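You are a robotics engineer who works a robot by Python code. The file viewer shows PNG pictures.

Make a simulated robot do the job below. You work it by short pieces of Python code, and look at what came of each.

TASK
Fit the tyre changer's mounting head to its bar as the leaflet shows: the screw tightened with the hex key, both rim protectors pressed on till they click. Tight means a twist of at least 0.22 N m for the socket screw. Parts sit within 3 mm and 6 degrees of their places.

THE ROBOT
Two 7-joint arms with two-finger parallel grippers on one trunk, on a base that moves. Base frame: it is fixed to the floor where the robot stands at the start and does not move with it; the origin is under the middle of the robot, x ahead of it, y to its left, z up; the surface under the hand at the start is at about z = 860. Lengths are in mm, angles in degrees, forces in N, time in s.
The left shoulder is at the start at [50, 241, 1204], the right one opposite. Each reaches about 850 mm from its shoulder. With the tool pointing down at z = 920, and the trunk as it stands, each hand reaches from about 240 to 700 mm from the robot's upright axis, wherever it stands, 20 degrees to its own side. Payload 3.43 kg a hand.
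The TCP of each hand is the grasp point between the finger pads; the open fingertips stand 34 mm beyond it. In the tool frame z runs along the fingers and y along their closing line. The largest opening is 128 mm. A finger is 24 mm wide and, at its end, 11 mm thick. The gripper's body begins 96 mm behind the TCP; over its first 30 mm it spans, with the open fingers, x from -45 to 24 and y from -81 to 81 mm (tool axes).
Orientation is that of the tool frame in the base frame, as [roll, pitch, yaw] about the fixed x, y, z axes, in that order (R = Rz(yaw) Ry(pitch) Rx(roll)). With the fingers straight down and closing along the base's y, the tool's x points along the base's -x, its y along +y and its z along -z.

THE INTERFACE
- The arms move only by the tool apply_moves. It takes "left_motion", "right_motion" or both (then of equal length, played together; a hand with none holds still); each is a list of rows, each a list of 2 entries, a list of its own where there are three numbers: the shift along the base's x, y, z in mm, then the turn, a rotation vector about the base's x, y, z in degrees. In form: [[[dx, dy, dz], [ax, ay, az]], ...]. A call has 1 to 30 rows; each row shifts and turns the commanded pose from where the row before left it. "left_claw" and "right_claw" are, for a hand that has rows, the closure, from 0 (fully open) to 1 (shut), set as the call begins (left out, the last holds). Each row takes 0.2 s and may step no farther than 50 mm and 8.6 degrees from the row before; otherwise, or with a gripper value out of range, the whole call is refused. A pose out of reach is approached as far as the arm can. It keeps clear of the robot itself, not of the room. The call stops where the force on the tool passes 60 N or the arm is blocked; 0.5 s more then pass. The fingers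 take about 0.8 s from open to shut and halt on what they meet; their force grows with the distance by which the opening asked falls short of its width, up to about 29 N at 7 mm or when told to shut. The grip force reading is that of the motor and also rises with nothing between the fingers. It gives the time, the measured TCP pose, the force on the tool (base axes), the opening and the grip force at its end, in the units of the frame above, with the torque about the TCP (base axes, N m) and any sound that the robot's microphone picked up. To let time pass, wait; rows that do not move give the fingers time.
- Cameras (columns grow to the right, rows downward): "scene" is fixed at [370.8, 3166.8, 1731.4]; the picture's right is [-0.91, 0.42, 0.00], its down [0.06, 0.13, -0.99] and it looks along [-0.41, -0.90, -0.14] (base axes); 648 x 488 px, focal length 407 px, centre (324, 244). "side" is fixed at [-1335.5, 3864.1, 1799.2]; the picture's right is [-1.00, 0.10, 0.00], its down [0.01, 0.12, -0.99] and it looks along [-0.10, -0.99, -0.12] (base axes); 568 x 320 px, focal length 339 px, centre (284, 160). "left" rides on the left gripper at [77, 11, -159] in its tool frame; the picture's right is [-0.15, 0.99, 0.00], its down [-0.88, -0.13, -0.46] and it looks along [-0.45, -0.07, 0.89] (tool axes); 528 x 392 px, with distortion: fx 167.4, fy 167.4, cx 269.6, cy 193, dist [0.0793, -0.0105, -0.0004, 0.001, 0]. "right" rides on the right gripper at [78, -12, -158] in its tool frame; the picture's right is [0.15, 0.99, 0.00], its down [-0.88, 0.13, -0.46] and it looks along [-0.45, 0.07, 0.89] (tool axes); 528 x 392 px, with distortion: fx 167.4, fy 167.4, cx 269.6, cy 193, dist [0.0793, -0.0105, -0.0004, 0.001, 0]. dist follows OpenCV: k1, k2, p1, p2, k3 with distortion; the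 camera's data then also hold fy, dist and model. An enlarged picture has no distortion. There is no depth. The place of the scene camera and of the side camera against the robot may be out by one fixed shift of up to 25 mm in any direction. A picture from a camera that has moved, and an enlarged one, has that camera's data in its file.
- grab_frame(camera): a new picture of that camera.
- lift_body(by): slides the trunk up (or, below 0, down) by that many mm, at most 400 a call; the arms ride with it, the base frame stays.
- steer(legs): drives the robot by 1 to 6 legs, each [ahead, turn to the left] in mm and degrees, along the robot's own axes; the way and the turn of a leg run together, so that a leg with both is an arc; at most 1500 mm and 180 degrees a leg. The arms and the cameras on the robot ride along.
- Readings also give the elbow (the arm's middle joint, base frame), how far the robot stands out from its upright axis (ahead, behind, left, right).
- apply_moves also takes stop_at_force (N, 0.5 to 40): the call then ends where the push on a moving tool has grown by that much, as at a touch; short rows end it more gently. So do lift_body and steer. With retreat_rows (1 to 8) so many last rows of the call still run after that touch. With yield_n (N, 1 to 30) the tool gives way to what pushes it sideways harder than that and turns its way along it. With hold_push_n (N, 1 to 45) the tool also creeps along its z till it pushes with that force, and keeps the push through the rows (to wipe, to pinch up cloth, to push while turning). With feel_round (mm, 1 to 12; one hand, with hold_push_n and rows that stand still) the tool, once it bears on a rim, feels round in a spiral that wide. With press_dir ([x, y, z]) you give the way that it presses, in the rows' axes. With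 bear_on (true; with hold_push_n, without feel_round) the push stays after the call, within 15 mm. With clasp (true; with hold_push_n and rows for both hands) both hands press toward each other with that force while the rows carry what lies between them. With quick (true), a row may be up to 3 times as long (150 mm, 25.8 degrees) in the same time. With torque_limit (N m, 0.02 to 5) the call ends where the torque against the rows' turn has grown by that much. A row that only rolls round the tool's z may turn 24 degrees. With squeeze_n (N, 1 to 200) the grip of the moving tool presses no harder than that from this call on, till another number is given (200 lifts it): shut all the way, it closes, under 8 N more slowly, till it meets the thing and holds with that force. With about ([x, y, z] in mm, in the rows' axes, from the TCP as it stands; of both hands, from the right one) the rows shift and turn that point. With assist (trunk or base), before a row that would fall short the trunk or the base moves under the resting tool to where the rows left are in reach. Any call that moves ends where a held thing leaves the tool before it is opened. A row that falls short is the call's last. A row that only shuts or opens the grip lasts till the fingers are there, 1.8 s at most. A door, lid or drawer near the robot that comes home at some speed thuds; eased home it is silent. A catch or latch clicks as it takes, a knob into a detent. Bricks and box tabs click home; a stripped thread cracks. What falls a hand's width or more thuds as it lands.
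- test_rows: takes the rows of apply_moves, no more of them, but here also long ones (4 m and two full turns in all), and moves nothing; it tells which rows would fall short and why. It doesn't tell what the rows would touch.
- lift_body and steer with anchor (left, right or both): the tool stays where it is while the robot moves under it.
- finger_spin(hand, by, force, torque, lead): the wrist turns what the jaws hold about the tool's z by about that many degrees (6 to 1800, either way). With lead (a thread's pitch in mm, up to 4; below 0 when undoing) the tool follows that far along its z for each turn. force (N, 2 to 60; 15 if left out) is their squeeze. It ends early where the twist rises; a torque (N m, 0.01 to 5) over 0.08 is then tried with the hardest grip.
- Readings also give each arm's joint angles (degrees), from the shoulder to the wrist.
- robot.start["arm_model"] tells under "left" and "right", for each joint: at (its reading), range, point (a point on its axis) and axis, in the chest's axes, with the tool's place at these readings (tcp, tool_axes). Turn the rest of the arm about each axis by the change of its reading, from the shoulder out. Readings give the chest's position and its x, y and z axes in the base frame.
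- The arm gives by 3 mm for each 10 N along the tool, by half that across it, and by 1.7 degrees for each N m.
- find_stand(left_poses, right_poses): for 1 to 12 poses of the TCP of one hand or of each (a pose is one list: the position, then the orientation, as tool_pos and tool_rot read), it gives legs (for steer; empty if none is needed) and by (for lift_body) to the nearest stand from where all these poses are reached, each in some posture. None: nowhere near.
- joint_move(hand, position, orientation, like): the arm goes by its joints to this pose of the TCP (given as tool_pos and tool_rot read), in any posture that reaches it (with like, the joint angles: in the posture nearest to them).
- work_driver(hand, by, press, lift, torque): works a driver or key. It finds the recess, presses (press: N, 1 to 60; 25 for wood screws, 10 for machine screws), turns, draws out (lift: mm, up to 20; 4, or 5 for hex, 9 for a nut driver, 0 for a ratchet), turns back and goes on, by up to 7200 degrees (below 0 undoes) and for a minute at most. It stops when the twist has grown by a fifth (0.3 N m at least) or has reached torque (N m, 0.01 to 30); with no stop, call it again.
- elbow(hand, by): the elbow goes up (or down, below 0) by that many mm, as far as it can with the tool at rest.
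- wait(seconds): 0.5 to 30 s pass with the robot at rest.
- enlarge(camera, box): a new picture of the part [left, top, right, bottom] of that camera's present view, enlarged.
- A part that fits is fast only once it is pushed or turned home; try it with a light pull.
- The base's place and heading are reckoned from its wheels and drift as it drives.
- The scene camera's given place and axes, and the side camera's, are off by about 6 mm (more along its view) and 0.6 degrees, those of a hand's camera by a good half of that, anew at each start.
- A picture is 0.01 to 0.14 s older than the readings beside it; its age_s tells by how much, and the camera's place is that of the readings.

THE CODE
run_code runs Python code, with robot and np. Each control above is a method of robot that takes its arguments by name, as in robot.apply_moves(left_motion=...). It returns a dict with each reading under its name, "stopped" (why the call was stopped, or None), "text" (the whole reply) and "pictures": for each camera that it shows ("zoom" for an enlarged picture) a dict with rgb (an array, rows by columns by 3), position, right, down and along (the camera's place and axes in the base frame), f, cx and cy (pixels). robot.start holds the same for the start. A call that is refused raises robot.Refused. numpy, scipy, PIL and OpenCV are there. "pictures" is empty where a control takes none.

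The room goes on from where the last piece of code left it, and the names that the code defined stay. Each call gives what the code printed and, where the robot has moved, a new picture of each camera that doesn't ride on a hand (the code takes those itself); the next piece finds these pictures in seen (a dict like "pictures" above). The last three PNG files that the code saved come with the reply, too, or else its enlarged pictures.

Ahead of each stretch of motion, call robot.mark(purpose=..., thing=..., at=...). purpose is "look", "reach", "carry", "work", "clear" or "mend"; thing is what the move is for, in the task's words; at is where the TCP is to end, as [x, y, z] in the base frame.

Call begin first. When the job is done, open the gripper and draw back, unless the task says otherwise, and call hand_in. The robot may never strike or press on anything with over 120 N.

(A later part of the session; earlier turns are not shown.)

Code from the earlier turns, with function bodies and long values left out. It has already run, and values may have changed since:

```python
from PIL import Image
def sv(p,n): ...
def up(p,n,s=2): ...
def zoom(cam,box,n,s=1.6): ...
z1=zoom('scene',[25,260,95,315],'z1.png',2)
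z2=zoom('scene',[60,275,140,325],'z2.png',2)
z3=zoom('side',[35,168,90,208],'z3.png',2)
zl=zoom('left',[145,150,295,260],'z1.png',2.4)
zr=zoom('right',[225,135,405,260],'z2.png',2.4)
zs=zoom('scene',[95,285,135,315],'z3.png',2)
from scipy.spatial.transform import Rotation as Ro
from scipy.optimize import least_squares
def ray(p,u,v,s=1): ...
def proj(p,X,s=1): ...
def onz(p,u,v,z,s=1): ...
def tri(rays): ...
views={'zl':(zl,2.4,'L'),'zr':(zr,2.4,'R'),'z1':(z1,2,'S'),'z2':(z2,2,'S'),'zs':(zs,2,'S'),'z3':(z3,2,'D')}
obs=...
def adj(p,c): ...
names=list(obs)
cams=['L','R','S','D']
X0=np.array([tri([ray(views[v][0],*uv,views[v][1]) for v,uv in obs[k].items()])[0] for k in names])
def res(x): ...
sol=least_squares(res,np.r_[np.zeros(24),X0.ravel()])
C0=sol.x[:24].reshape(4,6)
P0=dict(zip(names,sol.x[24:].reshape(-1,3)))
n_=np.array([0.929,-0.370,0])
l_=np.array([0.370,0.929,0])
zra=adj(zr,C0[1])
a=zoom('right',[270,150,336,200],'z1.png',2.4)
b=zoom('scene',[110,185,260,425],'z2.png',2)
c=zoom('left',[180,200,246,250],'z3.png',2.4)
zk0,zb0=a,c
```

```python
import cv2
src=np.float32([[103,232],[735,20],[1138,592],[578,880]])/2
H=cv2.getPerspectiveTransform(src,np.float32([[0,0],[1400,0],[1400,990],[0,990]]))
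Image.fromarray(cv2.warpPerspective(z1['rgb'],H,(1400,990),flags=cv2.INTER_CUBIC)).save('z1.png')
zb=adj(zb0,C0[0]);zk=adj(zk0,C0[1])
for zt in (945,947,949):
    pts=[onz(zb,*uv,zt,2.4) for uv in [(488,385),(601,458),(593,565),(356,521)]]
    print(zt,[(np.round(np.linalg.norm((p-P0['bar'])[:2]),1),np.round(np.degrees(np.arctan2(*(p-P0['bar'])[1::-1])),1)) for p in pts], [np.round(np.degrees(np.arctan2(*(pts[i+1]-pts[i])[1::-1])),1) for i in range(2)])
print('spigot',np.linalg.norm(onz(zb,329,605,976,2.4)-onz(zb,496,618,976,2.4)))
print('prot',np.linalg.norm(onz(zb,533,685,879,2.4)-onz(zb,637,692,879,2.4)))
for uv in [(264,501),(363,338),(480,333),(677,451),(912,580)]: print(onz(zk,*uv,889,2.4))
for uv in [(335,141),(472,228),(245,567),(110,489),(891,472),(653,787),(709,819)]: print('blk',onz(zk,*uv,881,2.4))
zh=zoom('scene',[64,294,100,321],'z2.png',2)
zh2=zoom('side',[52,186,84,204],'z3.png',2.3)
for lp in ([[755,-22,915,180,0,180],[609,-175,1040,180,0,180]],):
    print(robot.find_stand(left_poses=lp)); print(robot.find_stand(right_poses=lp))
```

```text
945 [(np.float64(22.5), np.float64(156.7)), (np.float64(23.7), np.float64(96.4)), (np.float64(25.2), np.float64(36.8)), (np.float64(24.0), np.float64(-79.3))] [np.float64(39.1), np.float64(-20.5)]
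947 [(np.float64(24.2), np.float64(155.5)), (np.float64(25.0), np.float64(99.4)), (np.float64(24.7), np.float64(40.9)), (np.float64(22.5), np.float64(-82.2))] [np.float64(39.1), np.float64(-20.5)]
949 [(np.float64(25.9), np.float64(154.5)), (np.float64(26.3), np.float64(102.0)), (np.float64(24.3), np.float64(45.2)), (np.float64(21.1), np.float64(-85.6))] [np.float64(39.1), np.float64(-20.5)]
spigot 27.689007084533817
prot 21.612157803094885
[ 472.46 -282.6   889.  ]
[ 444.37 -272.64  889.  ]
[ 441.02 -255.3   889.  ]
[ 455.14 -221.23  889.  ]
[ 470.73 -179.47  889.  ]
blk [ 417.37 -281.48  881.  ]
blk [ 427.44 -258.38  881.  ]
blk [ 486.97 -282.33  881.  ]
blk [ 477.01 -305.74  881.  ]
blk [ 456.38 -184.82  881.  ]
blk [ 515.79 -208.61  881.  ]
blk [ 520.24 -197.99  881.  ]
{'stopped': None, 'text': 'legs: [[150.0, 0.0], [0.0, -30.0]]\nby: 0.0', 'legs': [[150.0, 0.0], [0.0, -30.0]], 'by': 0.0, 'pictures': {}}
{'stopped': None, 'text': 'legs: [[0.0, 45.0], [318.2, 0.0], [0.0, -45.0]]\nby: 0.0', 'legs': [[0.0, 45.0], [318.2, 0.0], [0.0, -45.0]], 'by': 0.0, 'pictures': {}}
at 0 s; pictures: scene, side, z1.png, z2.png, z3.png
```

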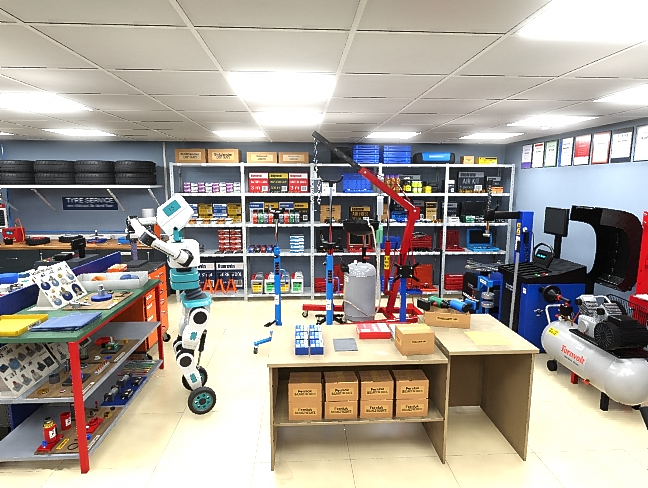

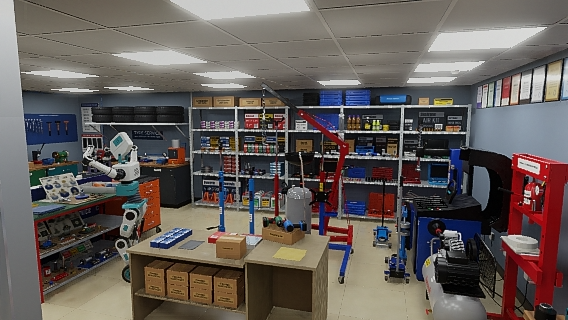

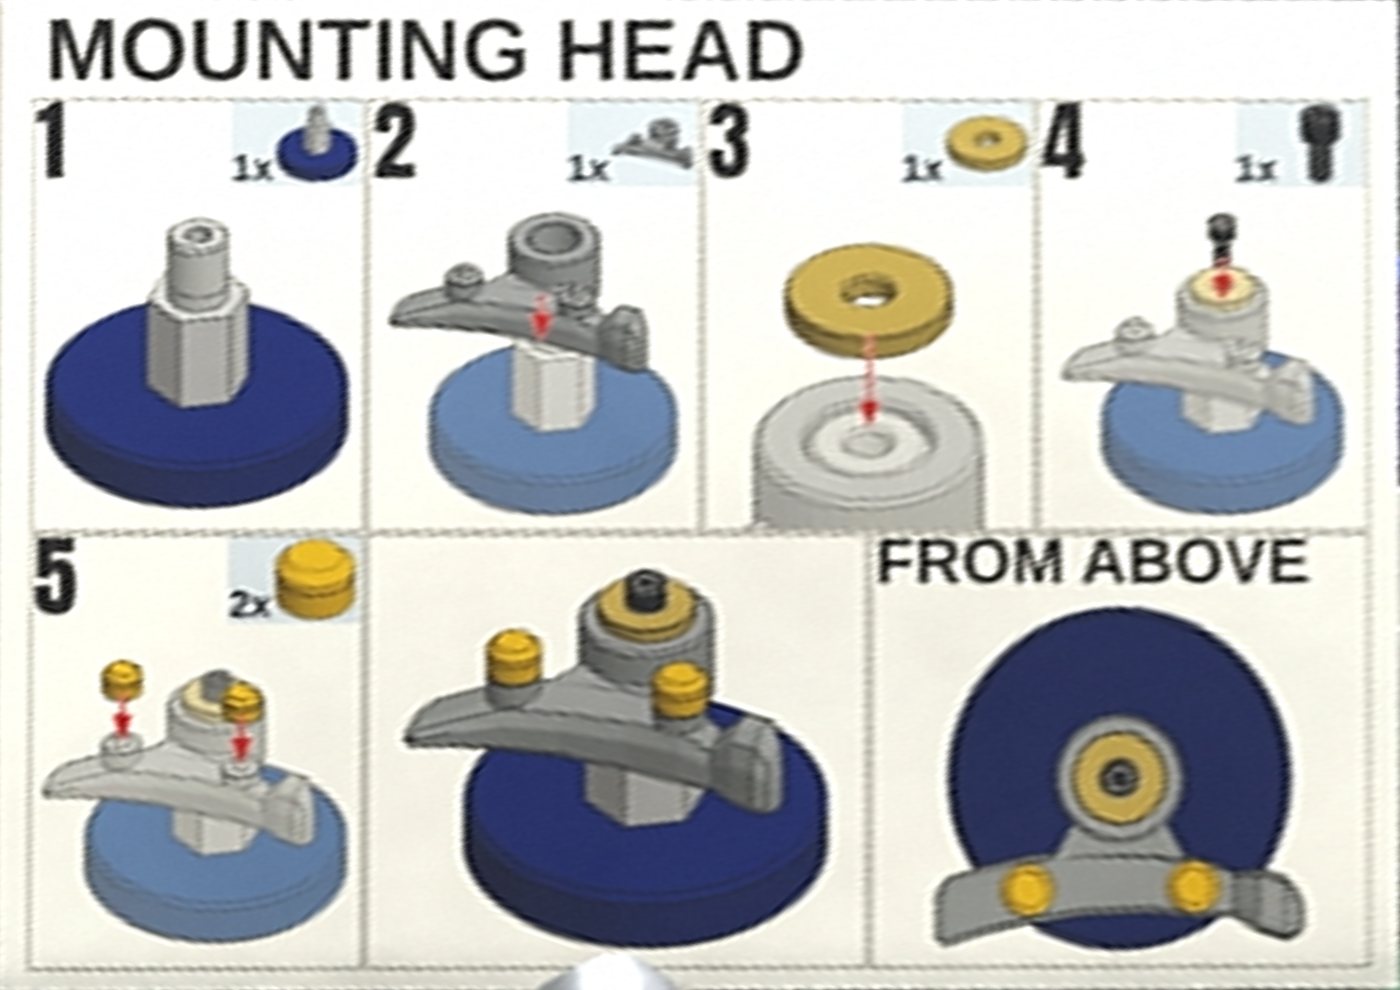

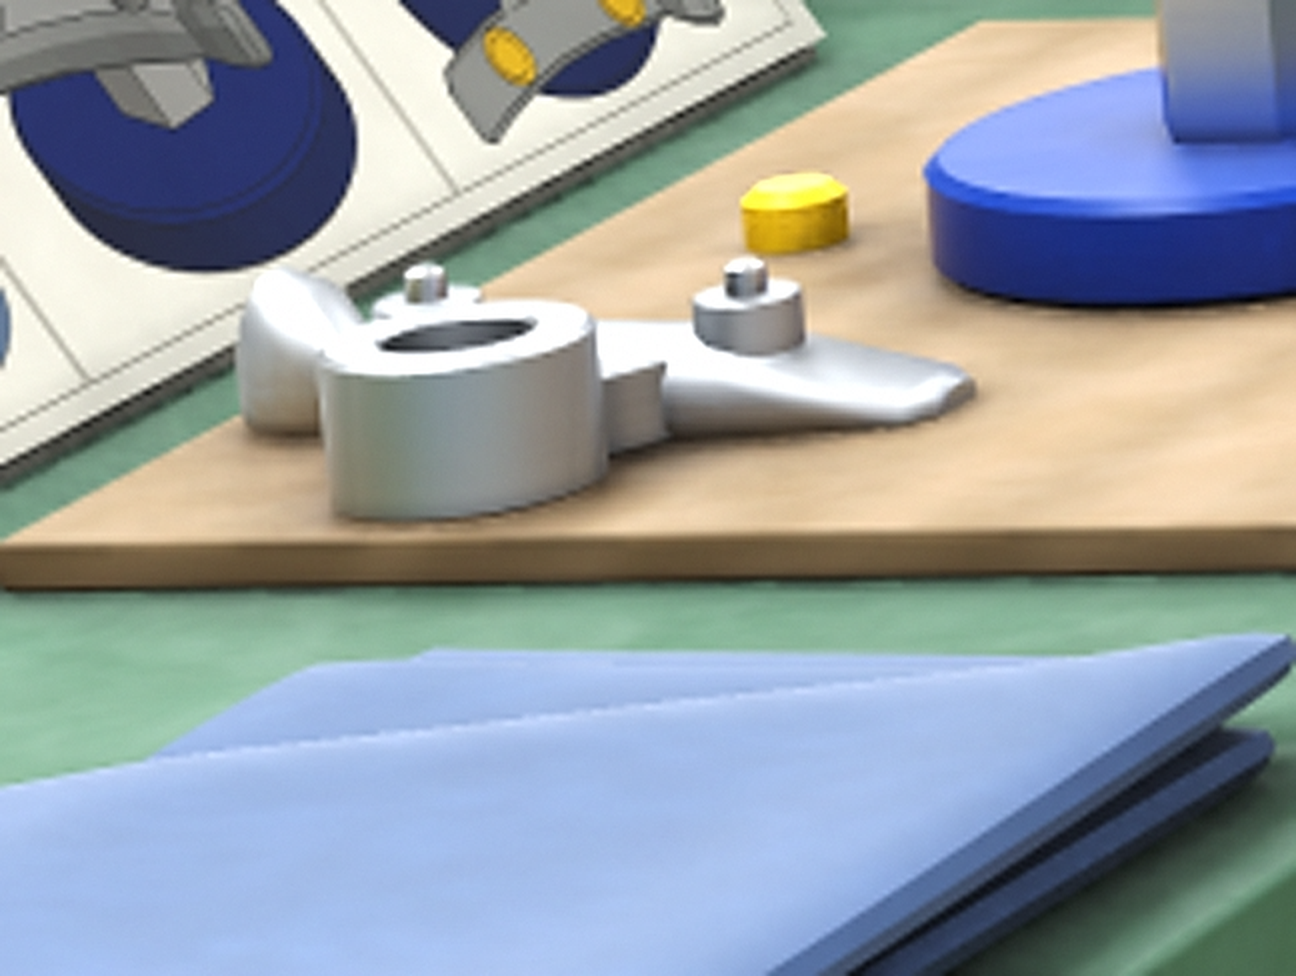

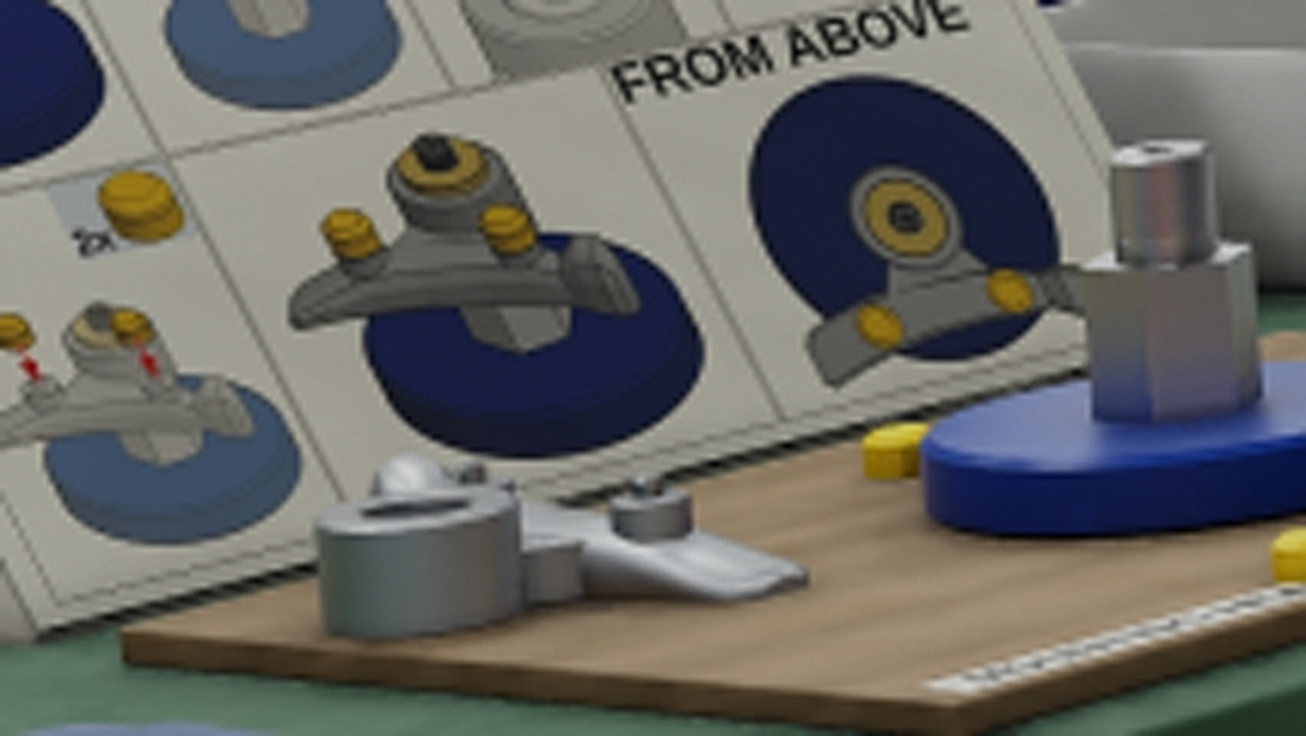

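```python
from PIL import ImageDraw
ba=adj(b,C0[2]);im=Image.fromarray(b['rgb']).resize((1296,976),Image.LANCZOS);dr=ImageDraw.Draw(im)
for x,col in [(-280,'red'),(0,'yellow'),(100,'lime'),(200,'magenta')]:
    for y in (150,):
        dr.line([tuple(proj(ba,[x,y,0],2)),tuple(proj(ba,[x,y,1700],2))],fill=col,width=1)
im.save('z1.png')
AM=robot.start['arm_model']
def fk(hand,q,chest=None,allp=False):
    m=AM[hand];T=np.eye(4);pts=[]
    for i in range(7):
        p=np.array(m['point'][i]);pts.append(T[:3,:3]@p+T[:3,3])
        a=np.array(m['axis'][i]);Rm=Ro.from_rotvec(a/np.linalg.norm(a)*np.radians(q[i]-m['at'][i])).as_matrix()
        J=np.eye(4);J[:3,:3]=Rm;J[:3,3]=p-Rm@p;T=T@J
    pos=T[:3,:3]@np.array(m['tcp'])+T[:3,3];Rt=T[:3,:3]@np.array(m['tool_axes']).T
    pts=np.array(pts)
    if chest is not None:
        pos=chest[1]@pos+chest[0];Rt=chest[1]@Rt;pts=pts@chest[1].T+chest[0]
    return (pos,Rt,pts) if allp else (pos,Rt)
def ik(hand,pos,Rt,q0,chest):
    rg=np.array(AM[hand]['range']);q0=np.clip(np.array(q0,float),rg[:,0]+1.1,rg[:,1]-1.1)
    def f(q):
        p,Rm=fk(hand,q,chest);return np.r_[p-pos,5*np.degrees(Ro.from_matrix(Rm@Rt.T).as_rotvec()),0.02*(q-q0)]
    s=least_squares(f,q0,bounds=(rg[:,0]+1,rg[:,1]-1));return s.x,np.linalg.norm(s.fun[:6])
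def Rz(a):return Ro.from_euler('z',a,degrees=True).as_matrix()
def down(a):return Rz(a)@np.diag([-1.,1,-1])   # a = 0: start orientation
ch=(np.array([175,-34,1204.]),Rz(-22))
for h,lst in (('left',[([749,-37,906],-26),([595,-170,1030],-112),([510,-123,903],-22),([609,-175,1020],-22),([515,-51,905],-22),([708,-205,905],-22)]),('right',[([556,-311,924],-22),([609,-175,1050],-22),([455,-221,910],-112),([455,-221,910],68)])):
    q=robot.start[h+'_joint angles']
    for p,a in lst:
        q,e=ik(h,np.array(p),down(a),q,ch);print(h,p,a,q,round(e,2),fk(h,q,ch,True)[2][3])
```

```text
left [749, -37, 906] -26 [  92.95   35.44 -106.07   81.55   94.6   -76.18   41.21] 0.01 [ 617.6   224.26 1212.03]
left [595, -170, 1030] -112 [102.14  17.69 -93.86  93.39 101.54 -89.21 -14.77] 0.01 [ 613.3   130.09 1266.09]
left [510, -123, 903] -22 [ 87.11  22.21 -99.63 115.28  82.94 -81.49  93.82] 0.02 [ 621.24  152.5  1185.79]
left [609, -175, 1020] -22 [ 96.64  17.09 -89.15  90.2   96.37 -92.77  73.31] 0.01 [ 616.91  125.18 1239.23]
left [515, -51, 905] -22 [ 85.1   36.52 -98.41 127.15  79.98 -83.42  91.5 ] 0.01 [ 615.63  229.9  1178.81]
left [708, -205, 905] -22 [ 84.44   7.8  -92.9   59.37  87.11 -84.06  51.86] 0.02 [ 605.85   76.06 1172.98]
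right [556, -311, 924] -22 [ -65.    146.     53.26  108.88  -76.4    57.93 -114.94] 47.88 [ 299.2  -516.93 1305.59]
right [609, -175, 1050] -22 [ -65.    146.     76.27  110.75  -71.45   68.49 -106.6 ] 124.24 [ 299.01 -513.84 1312.92]
right [455, -221, 910] -112 [-65.   146.    55.38 129.86 -86.44  55.55  -1.19] 56.87 [ 299.3  -516.59 1306.24]
right [455, -221, 910] 68 [-65.   146.    54.81 126.36 -81.37  55.28 171.  ] 60.16 [ 299.28 -516.68 1306.07]
at 0 s; pictures: z1.png
```

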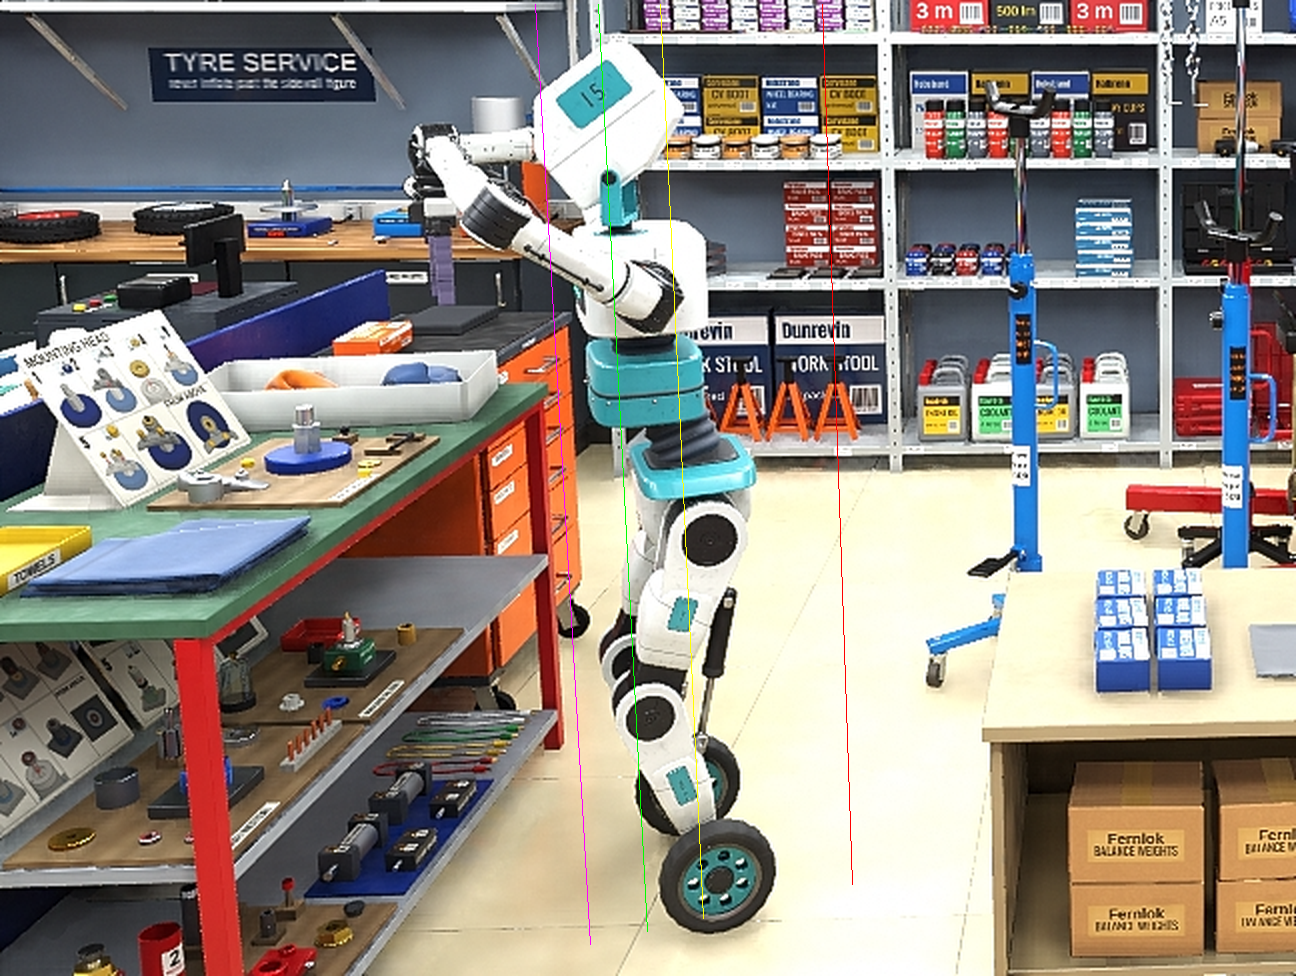

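```python
Z=np.array([0,0,1.])
def frame(x,z):
    z=np.array(z,float);z/=np.linalg.norm(z);x=np.array(x,float);x-=z*(x@z);x/=np.linalg.norm(x);return np.c_[x,np.cross(z,x),z]
def hd(a):return np.array([np.cos(np.radians(a)),np.sin(np.radians(a)),0])
ch=(np.array([150,-29,1204.]),Rz(-22))
q=robot.start['left_joint angles']
for p,a in [([749,-37,906],-26),([595,-170,1030],-112),([510,-123,903],-22),([609,-175,1020],-22),([515,-51,905],-22),([708,-205,905],-22)]:
    q,e=ik('left',np.array(p),down(a),q,ch);print('L',p,a,q,round(e,2))
for q0 in ([90,30,-95,100,-90,80,-90],[60,50,-70,100,-70,80,-90]):
    q=q0
    for p,a in [([556,-311,924],-22),([609,-175,1050],-22),([609,-175,1050],40)]:
        q,e=ik('right',np.array(p),down(a),q,ch);print('R',p,a,q,round(e,2),fk('right',q,ch,True)[2][3])
    Rk=frame(-l_,-Z*.866+n_*.5)
    q,e=ik('right',np.array([455,-221,885])-28*Rk[:,2],Rk,q,ch);print('key',q,round(e,2),fk('right',q,ch,True)[2][[3,5]].ravel())
    for h in (130,110,90,70,50,30,10):
        hh=hd(h-22);a=np.cross(hh,Z);Rw=frame(-a,hh*.866-Z*.5)
        q,e=ik('right',np.array([609,-175,1030])+48*a-28*Rw[:,2],Rw,q,ch);print(h,q,round(e,2),fk('right',q,ch,True)[2][[3,5]].ravel())
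```

```text
L [749, -37, 906] -26 [  92.19   32.33 -105.65   73.51   96.01  -76.68   36.23] 0.01
L [595, -170, 1030] -112 [101.87  16.86 -94.47  87.76 101.39 -89.48 -19.6 ] 0.01
L [510, -123, 903] -22 [  88.15   22.74 -100.26  110.98   84.42  -80.39   88.86] 0.02
L [609, -175, 1020] -22 [ 97.3   16.07 -90.58  84.28  96.84 -92.14  68.3 ] 0.01
L [515, -51, 905] -22 [ 86.53  36.89 -99.14 122.65  81.55 -82.1   86.56] 0.01
L [708, -205, 905] -22 [ 84.77   4.13 -93.49  49.16  88.57 -83.67  45.27] 0.03
R [556, -311, 924] -22 [  89.58   27.74  -97.34   91.66  -90.59   82.47 -116.02] 0.0 [ 321.55 -495.01 1199.48]
R [609, -175, 1050] -22 [ 100.37    2.7   -89.42   71.46  -80.49   94.29 -110.84] 0.01 [ 391.3  -380.74 1260.26]
R [609, -175, 1050] 40 [  93.65    2.42  -79.57   72.64  -89.94  101.04 -171.  ] 3.82 [ 395.67 -381.2  1227.49]
key [  82.     21.52 -105.81  136.56 -135.5    96.7  -152.89] 0.01 [ 340.76 -469.45 1157.6   332.33 -172.13 1113.61]
130 [  68.83   -2.12  -29.85   42.41  -89.99  109.44 -171.  ] 41.8 [ 387.44 -361.86 1108.46  680.17 -370.12 1176.61]
110 [  61.55    3.6   -26.07   54.45  -92.12  100.2  -161.76] 0.01 [ 362.69 -386.49 1072.17  649.01 -405.13 1162.06]
90 [  47.16    9.92  -21.11   83.26 -100.72   89.53 -139.46] 0.01 [ 308.95 -403.19 1009.21  567.87 -404.93 1162.06]
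70 [  35.53   11.56  -18.26  105.28 -117.16   82.87 -118.49] 0.01 [ 263.76 -395.36  966.83  491.7  -376.99 1162.05]
50 [  26.38    8.16  -19.8   122.04 -141.56   82.98  -98.77] 0.01 [ 234.56 -363.44  936.59  429.68 -324.68 1162.05]
30 [  36.38   22.23  -45.26  131.58 -163.     82.34  -56.01] 0.05 [ 238.36 -437.08  977.02  389.3  -254.36 1162.05]
10 [  74.74   22.36  -86.56  131.05 -163.    100.12   -2.7 ] 0.03 [ 332.36 -470.01 1127.84  375.4  -174.41 1162.03]
R [556, -311, 924] -22 [  80.23   27.88  -84.66   91.66  -98.6    90.98 -116.7 ] 0.01 [ 317.56 -494.1  1157.85]
R [609, -175, 1050] -22 [  93.27    1.98  -78.94   71.46  -90.43  101.63 -110.25] 0.01 [ 396.62 -379.06 1225.65]
R [609, -175, 1050] 40 [  93.59    2.41  -79.49   72.64  -90.02  101.1  -171.  ] 3.82 [ 395.71 -381.16 1227.21]
key [  81.93   21.54 -105.76  136.56 -135.53   96.74 -152.94] 0.01 [ 340.66 -469.5  1157.28  332.33 -172.13 1113.61]
130 [  68.83   -2.12  -29.86   42.41  -89.98  109.44 -171.  ] 41.8 [ 387.44 -361.86 1108.46  680.17 -370.12 1176.61]
110 [  61.55    3.6   -26.07   54.45  -92.12  100.2  -161.76] 0.01 [ 362.69 -386.5  1072.18  649.01 -405.13 1162.06]
90 [  47.16    9.92  -21.12   83.26 -100.72   89.53 -139.46] 0.01 [ 308.95 -403.21 1009.21  567.87 -404.93 1162.06]
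70 [  35.53   11.56  -18.26  105.28 -117.16   82.86 -118.49] 0.01 [ 263.75 -395.38  966.84  491.7  -376.99 1162.05]
50 [  26.38    8.17  -19.81  122.04 -141.55   82.97  -98.76] 0.01 [ 234.55 -363.47  936.6   429.68 -324.68 1162.05]
30 [  36.38   22.23  -45.26  131.58 -163.     82.34  -56.01] 0.05 [ 238.36 -437.08  977.02  389.3  -254.36 1162.05]
10 [  74.74   22.36  -86.56  131.05 -163.    100.12   -2.7 ] 0.03 [ 332.36 -470.01 1127.84  375.4  -174.41 1162.03]
at 0 s; pictures: none, as the robot has not moved
```

```python
robot.mark(purpose='reach',thing='mounting head',at=[749,-37,906])
r=robot.steer(legs=[[155,-22]]);print(r['text']);st=r
L=robot.grab_frame(camera='left');R=robot.grab_frame(camera='right')
up(L['pictures']['left'],'l.png');up(R['pictures']['right'],'r.png')
```

```text
clock: 1.9
left_tool_pos: [516.8, -94.1, 1239.8]
left_tool_rot: [-179.9, -0.1, 158.5]
left_contact_force: [-0.3, 0.4, -0.2]
left_torque: [0.03, -0.02, -0.01]
left_opening: 127.9
left_gripper_force: 0.2
left_joint angles: [125.4, 23.9, -83.2, 93.5, 125.1, -107.2, 77.2]
left_elbow: [546.8, 188.8, 1373.4]
right_tool_pos: [376.1, -483.5, 1185.9]
right_tool_rot: [179.9, 0.0, 158.4]
right_contact_force: [0.9, -0.2, -0.2]
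right_torque: [0.0, -0.02, -0.01]
right_opening: 128.1
right_gripper_force: 0.1
right_joint angles: [-11.0, 130.8, 27.3, 104.3, -48.4, 90.4, -151.5]
right_elbow: [77.4, -505.5, 1404.3]
trunk travel left (down, up): [-375.0, 26.0]
robot x, y, heading: [150.3, -26.0, -21.9]
stands out: [425.0, 280.0, 409.0, 544.0]
chest position: [149.0, -28.8, 1204.9]
chest axes: [[0.9297, -0.3682, -0.0003], [0.3682, 0.9297, 0.0002], [0.0002, -0.0003, 1.0]]
at 2 s; pictures: scene, side, l.png, r.png
```

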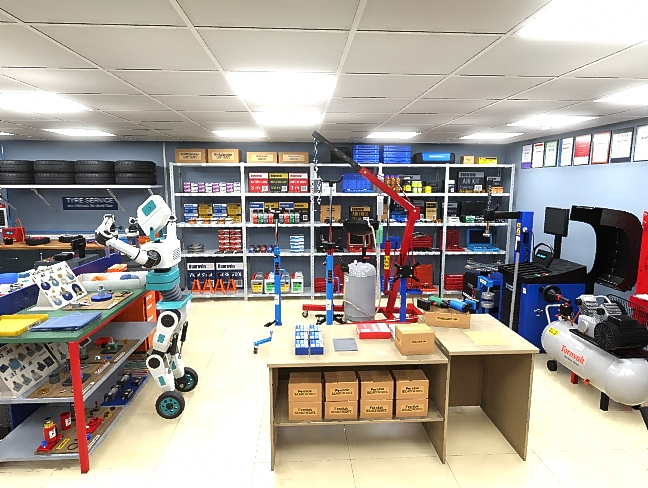

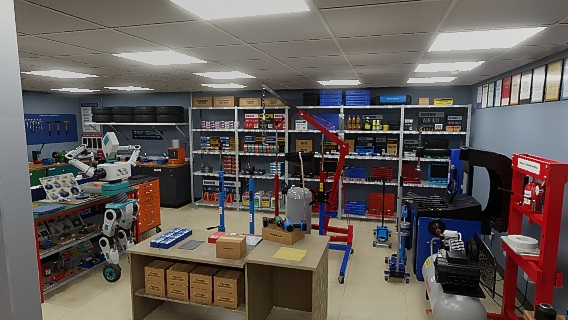

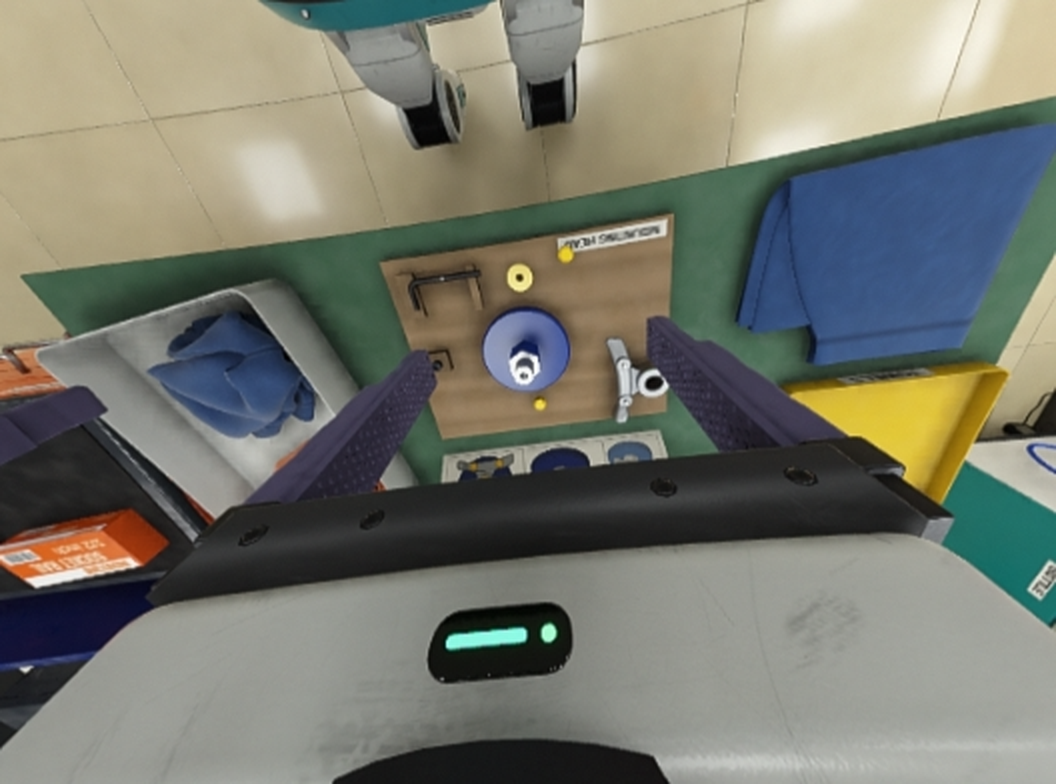

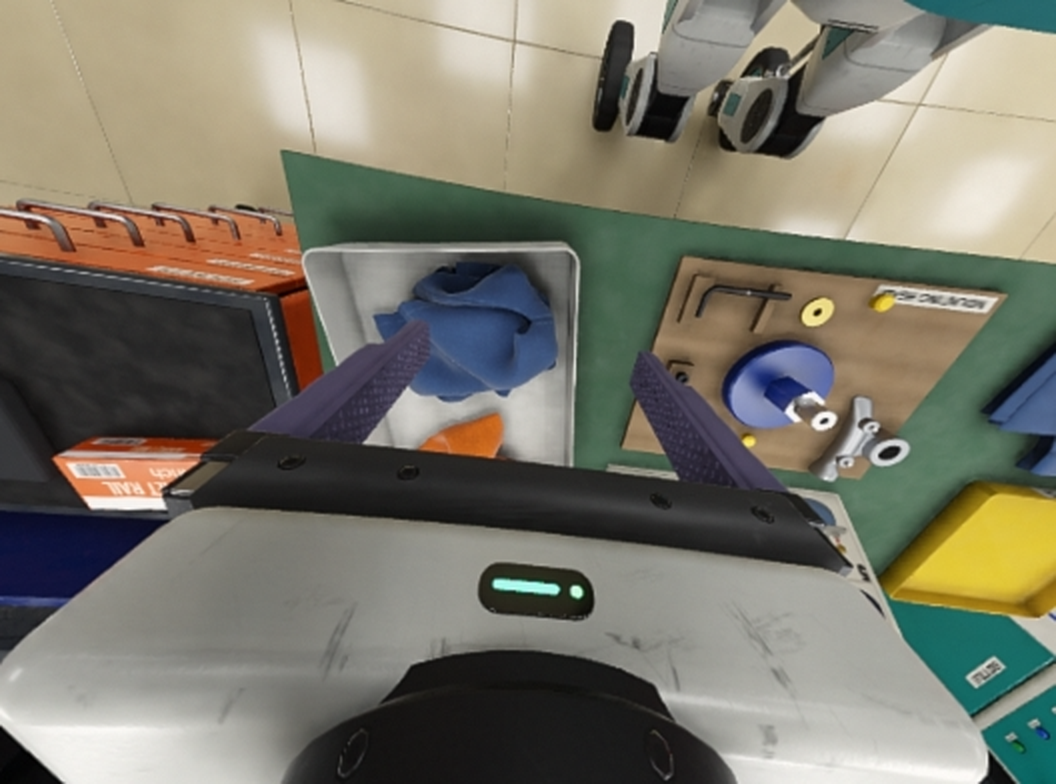

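```python
from scipy.ndimage import map_coordinates, gaussian_filter
def TR(r,h):return np.array(r[h+'_tool_pos'],float),Ro.from_euler('xyz',r[h+'_tool_rot'],degrees=True).as_matrix()
def pdist(p,X):
    d=np.asarray(X,float)-p['position'];z=d@p['along'];x=d@p['right']/z;y=d@p['down']/z;r2=x*x+y*y
    k=p.get('dist',np.zeros(5));s=1+k[0]*r2+k[1]*r2*r2
    return np.stack([(x*s+2*k[2]*x*y+k[3]*(r2+2*x*x))*p['f']+p['cx'],(y*s+k[2]*(r2+2*y*y)+2*k[3]*x*y)*p['f']+p['cy']],-1)
def shot(cam,X,half):
    p=robot.grab_frame(camera=cam)['pictures'][cam];Hh,Ww=p['rgb'].shape[:2]
    X=np.asarray(X,float);c=pdist(p,X);uv=pdist(p,X+half*np.r_[np.eye(3),-np.eye(3)])
    hh=max(np.abs(uv-c).max(),14);hw=hh*Ww/Hh
    box=[int(max(0,c[0]-hw)),int(max(0,c[1]-hh)),int(min(Ww,c[0]+hw)),int(min(Hh,c[1]+hh))]
    z=robot.enlarge(camera=cam,box=box)['pictures']['zoom'];z['cam']=cam
    if cam in('left','right'):z['T']=TR(st,cam)
    z['t']=st['clock'];return z
def ortho(p,c,half,N=600,ex=np.array([0,-1.,0]),ey=np.array([-1.,0,0]),grid=10):
    g=(np.arange(N)+.5)/N*2*half-half;X=np.asarray(c,float)+g[None,:,None]*ex+g[:,None,None]*ey
    uv=proj(p,X).astype(np.float32);im=Image.fromarray(cv2.remap(p['rgb'],uv[...,0],uv[...,1],cv2.INTER_CUBIC))
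    d=ImageDraw.Draw(im)
    if grid:
        for i in np.arange(-(half//grid),half//grid+1):
            for j in np.arange(-(half//grid),half//grid+1):
                u=N/2+i*grid*N/2/half;v=N/2+j*grid*N/2/half;s=6 if i==j==0 else 2
                d.line([u-s,v,u+s,v],fill='red');d.line([u,v-s,u,v+s],fill='red')
    return im
def sheet(ims,n,cols=3):
    w=max(i.width for i in ims);h=max(i.height for i in ims);cols=min(cols,len(ims))
    S=Image.new('RGB',(w*cols,h*((len(ims)+cols-1)//cols)))
    for k,i in enumerate(ims):S.paste(i,(w*(k%cols),h*(k//cols)))
    S.save(n)
V={}
def grab(tag,cam,items):
    for k,(X,h) in items.items():V[tag,k]=shot(cam,X,h)
items={'head':([742,-50,900],85),'hub':(P0['hub'],40),'bar':(P0['bar'],35),'washer':(P0['washer'],30),'p1':(P0['p1'],25),'p2':(P0['p2'],25),'screw':(P0['screw'],25),'key':(P0['dot'],75),'A':(P0['A'],25),'B':(P0['B'],25),'C':(P0['C'],25),'D':(P0['D'],25)}
grab('L1','left',items);grab('R1','right',items)
sheet([ortho(V[t,'head'],[742,-50,902],90,700) for t in('L1','R1')],'z1.png')
sheet([ortho(V[t,k],P0[k],25,280) for t in('L1','R1') for k in('bar','washer','p1','p2','screw')],'z2.png',5)
sheet([ortho(V[t,k],np.r_[P0[k][:2],868],15,300) for t in('L1','R1') for k in 'ABCD'],'z3.png',4)
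```

```text
at 2 s; pictures: z1.png, z2.png, z3.png
```

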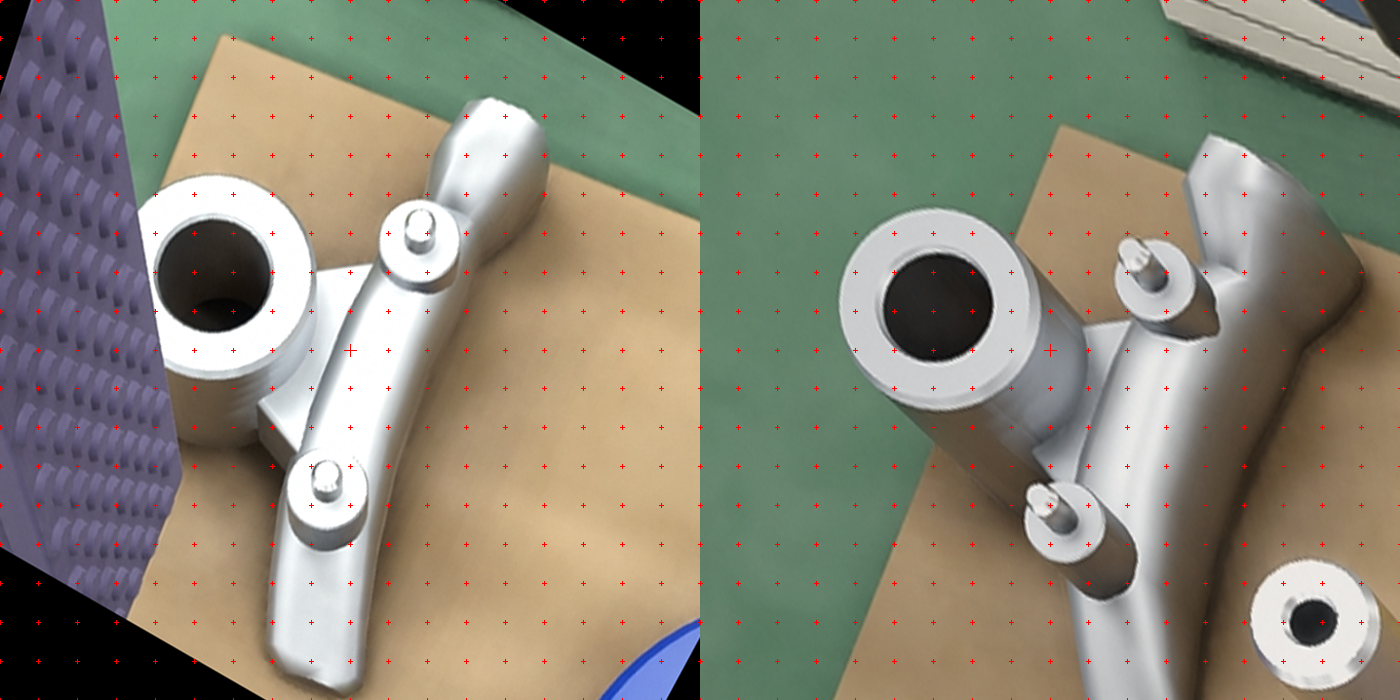

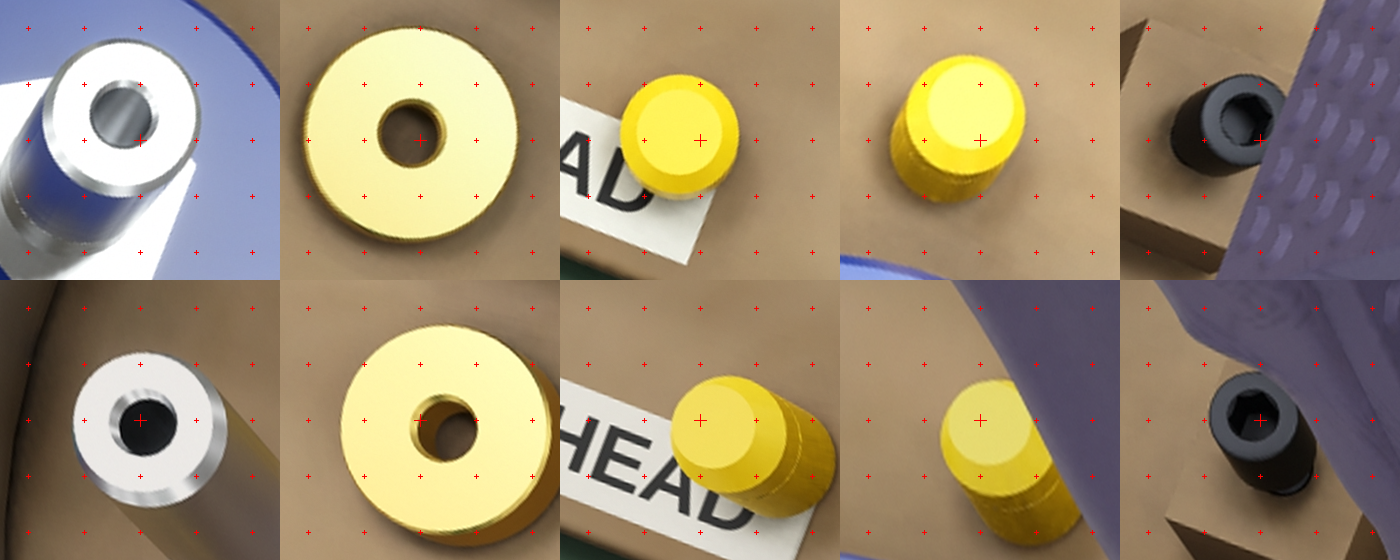

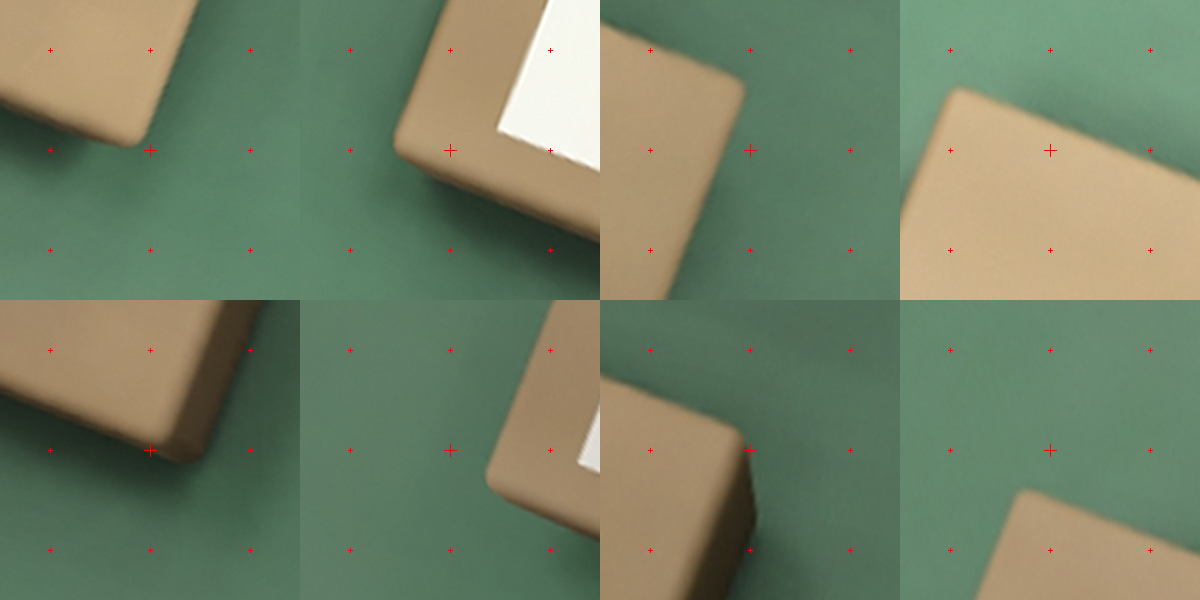

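```python
ims=[]
for h in('left','right'):
    p,Rt=TR(st,h)
    for sg in(-1,1):
        c=p+Rt@np.array([0,64*sg,20]);z=shot(h,c,30);V[h,'f',sg]=z
        ims.append(ortho(z,p+Rt@np.array([0,64*sg,14]),30,600,Rt[:,0],-Rt[:,2]))
sheet(ims,'z1.png',2)
sheet([Image.fromarray(V[h,'f',sg]['rgb']) for h in('left','right') for sg in(-1,1)],'z2.png',2)
```

```text
at 2 s; pictures: z1.png, z2.png
```

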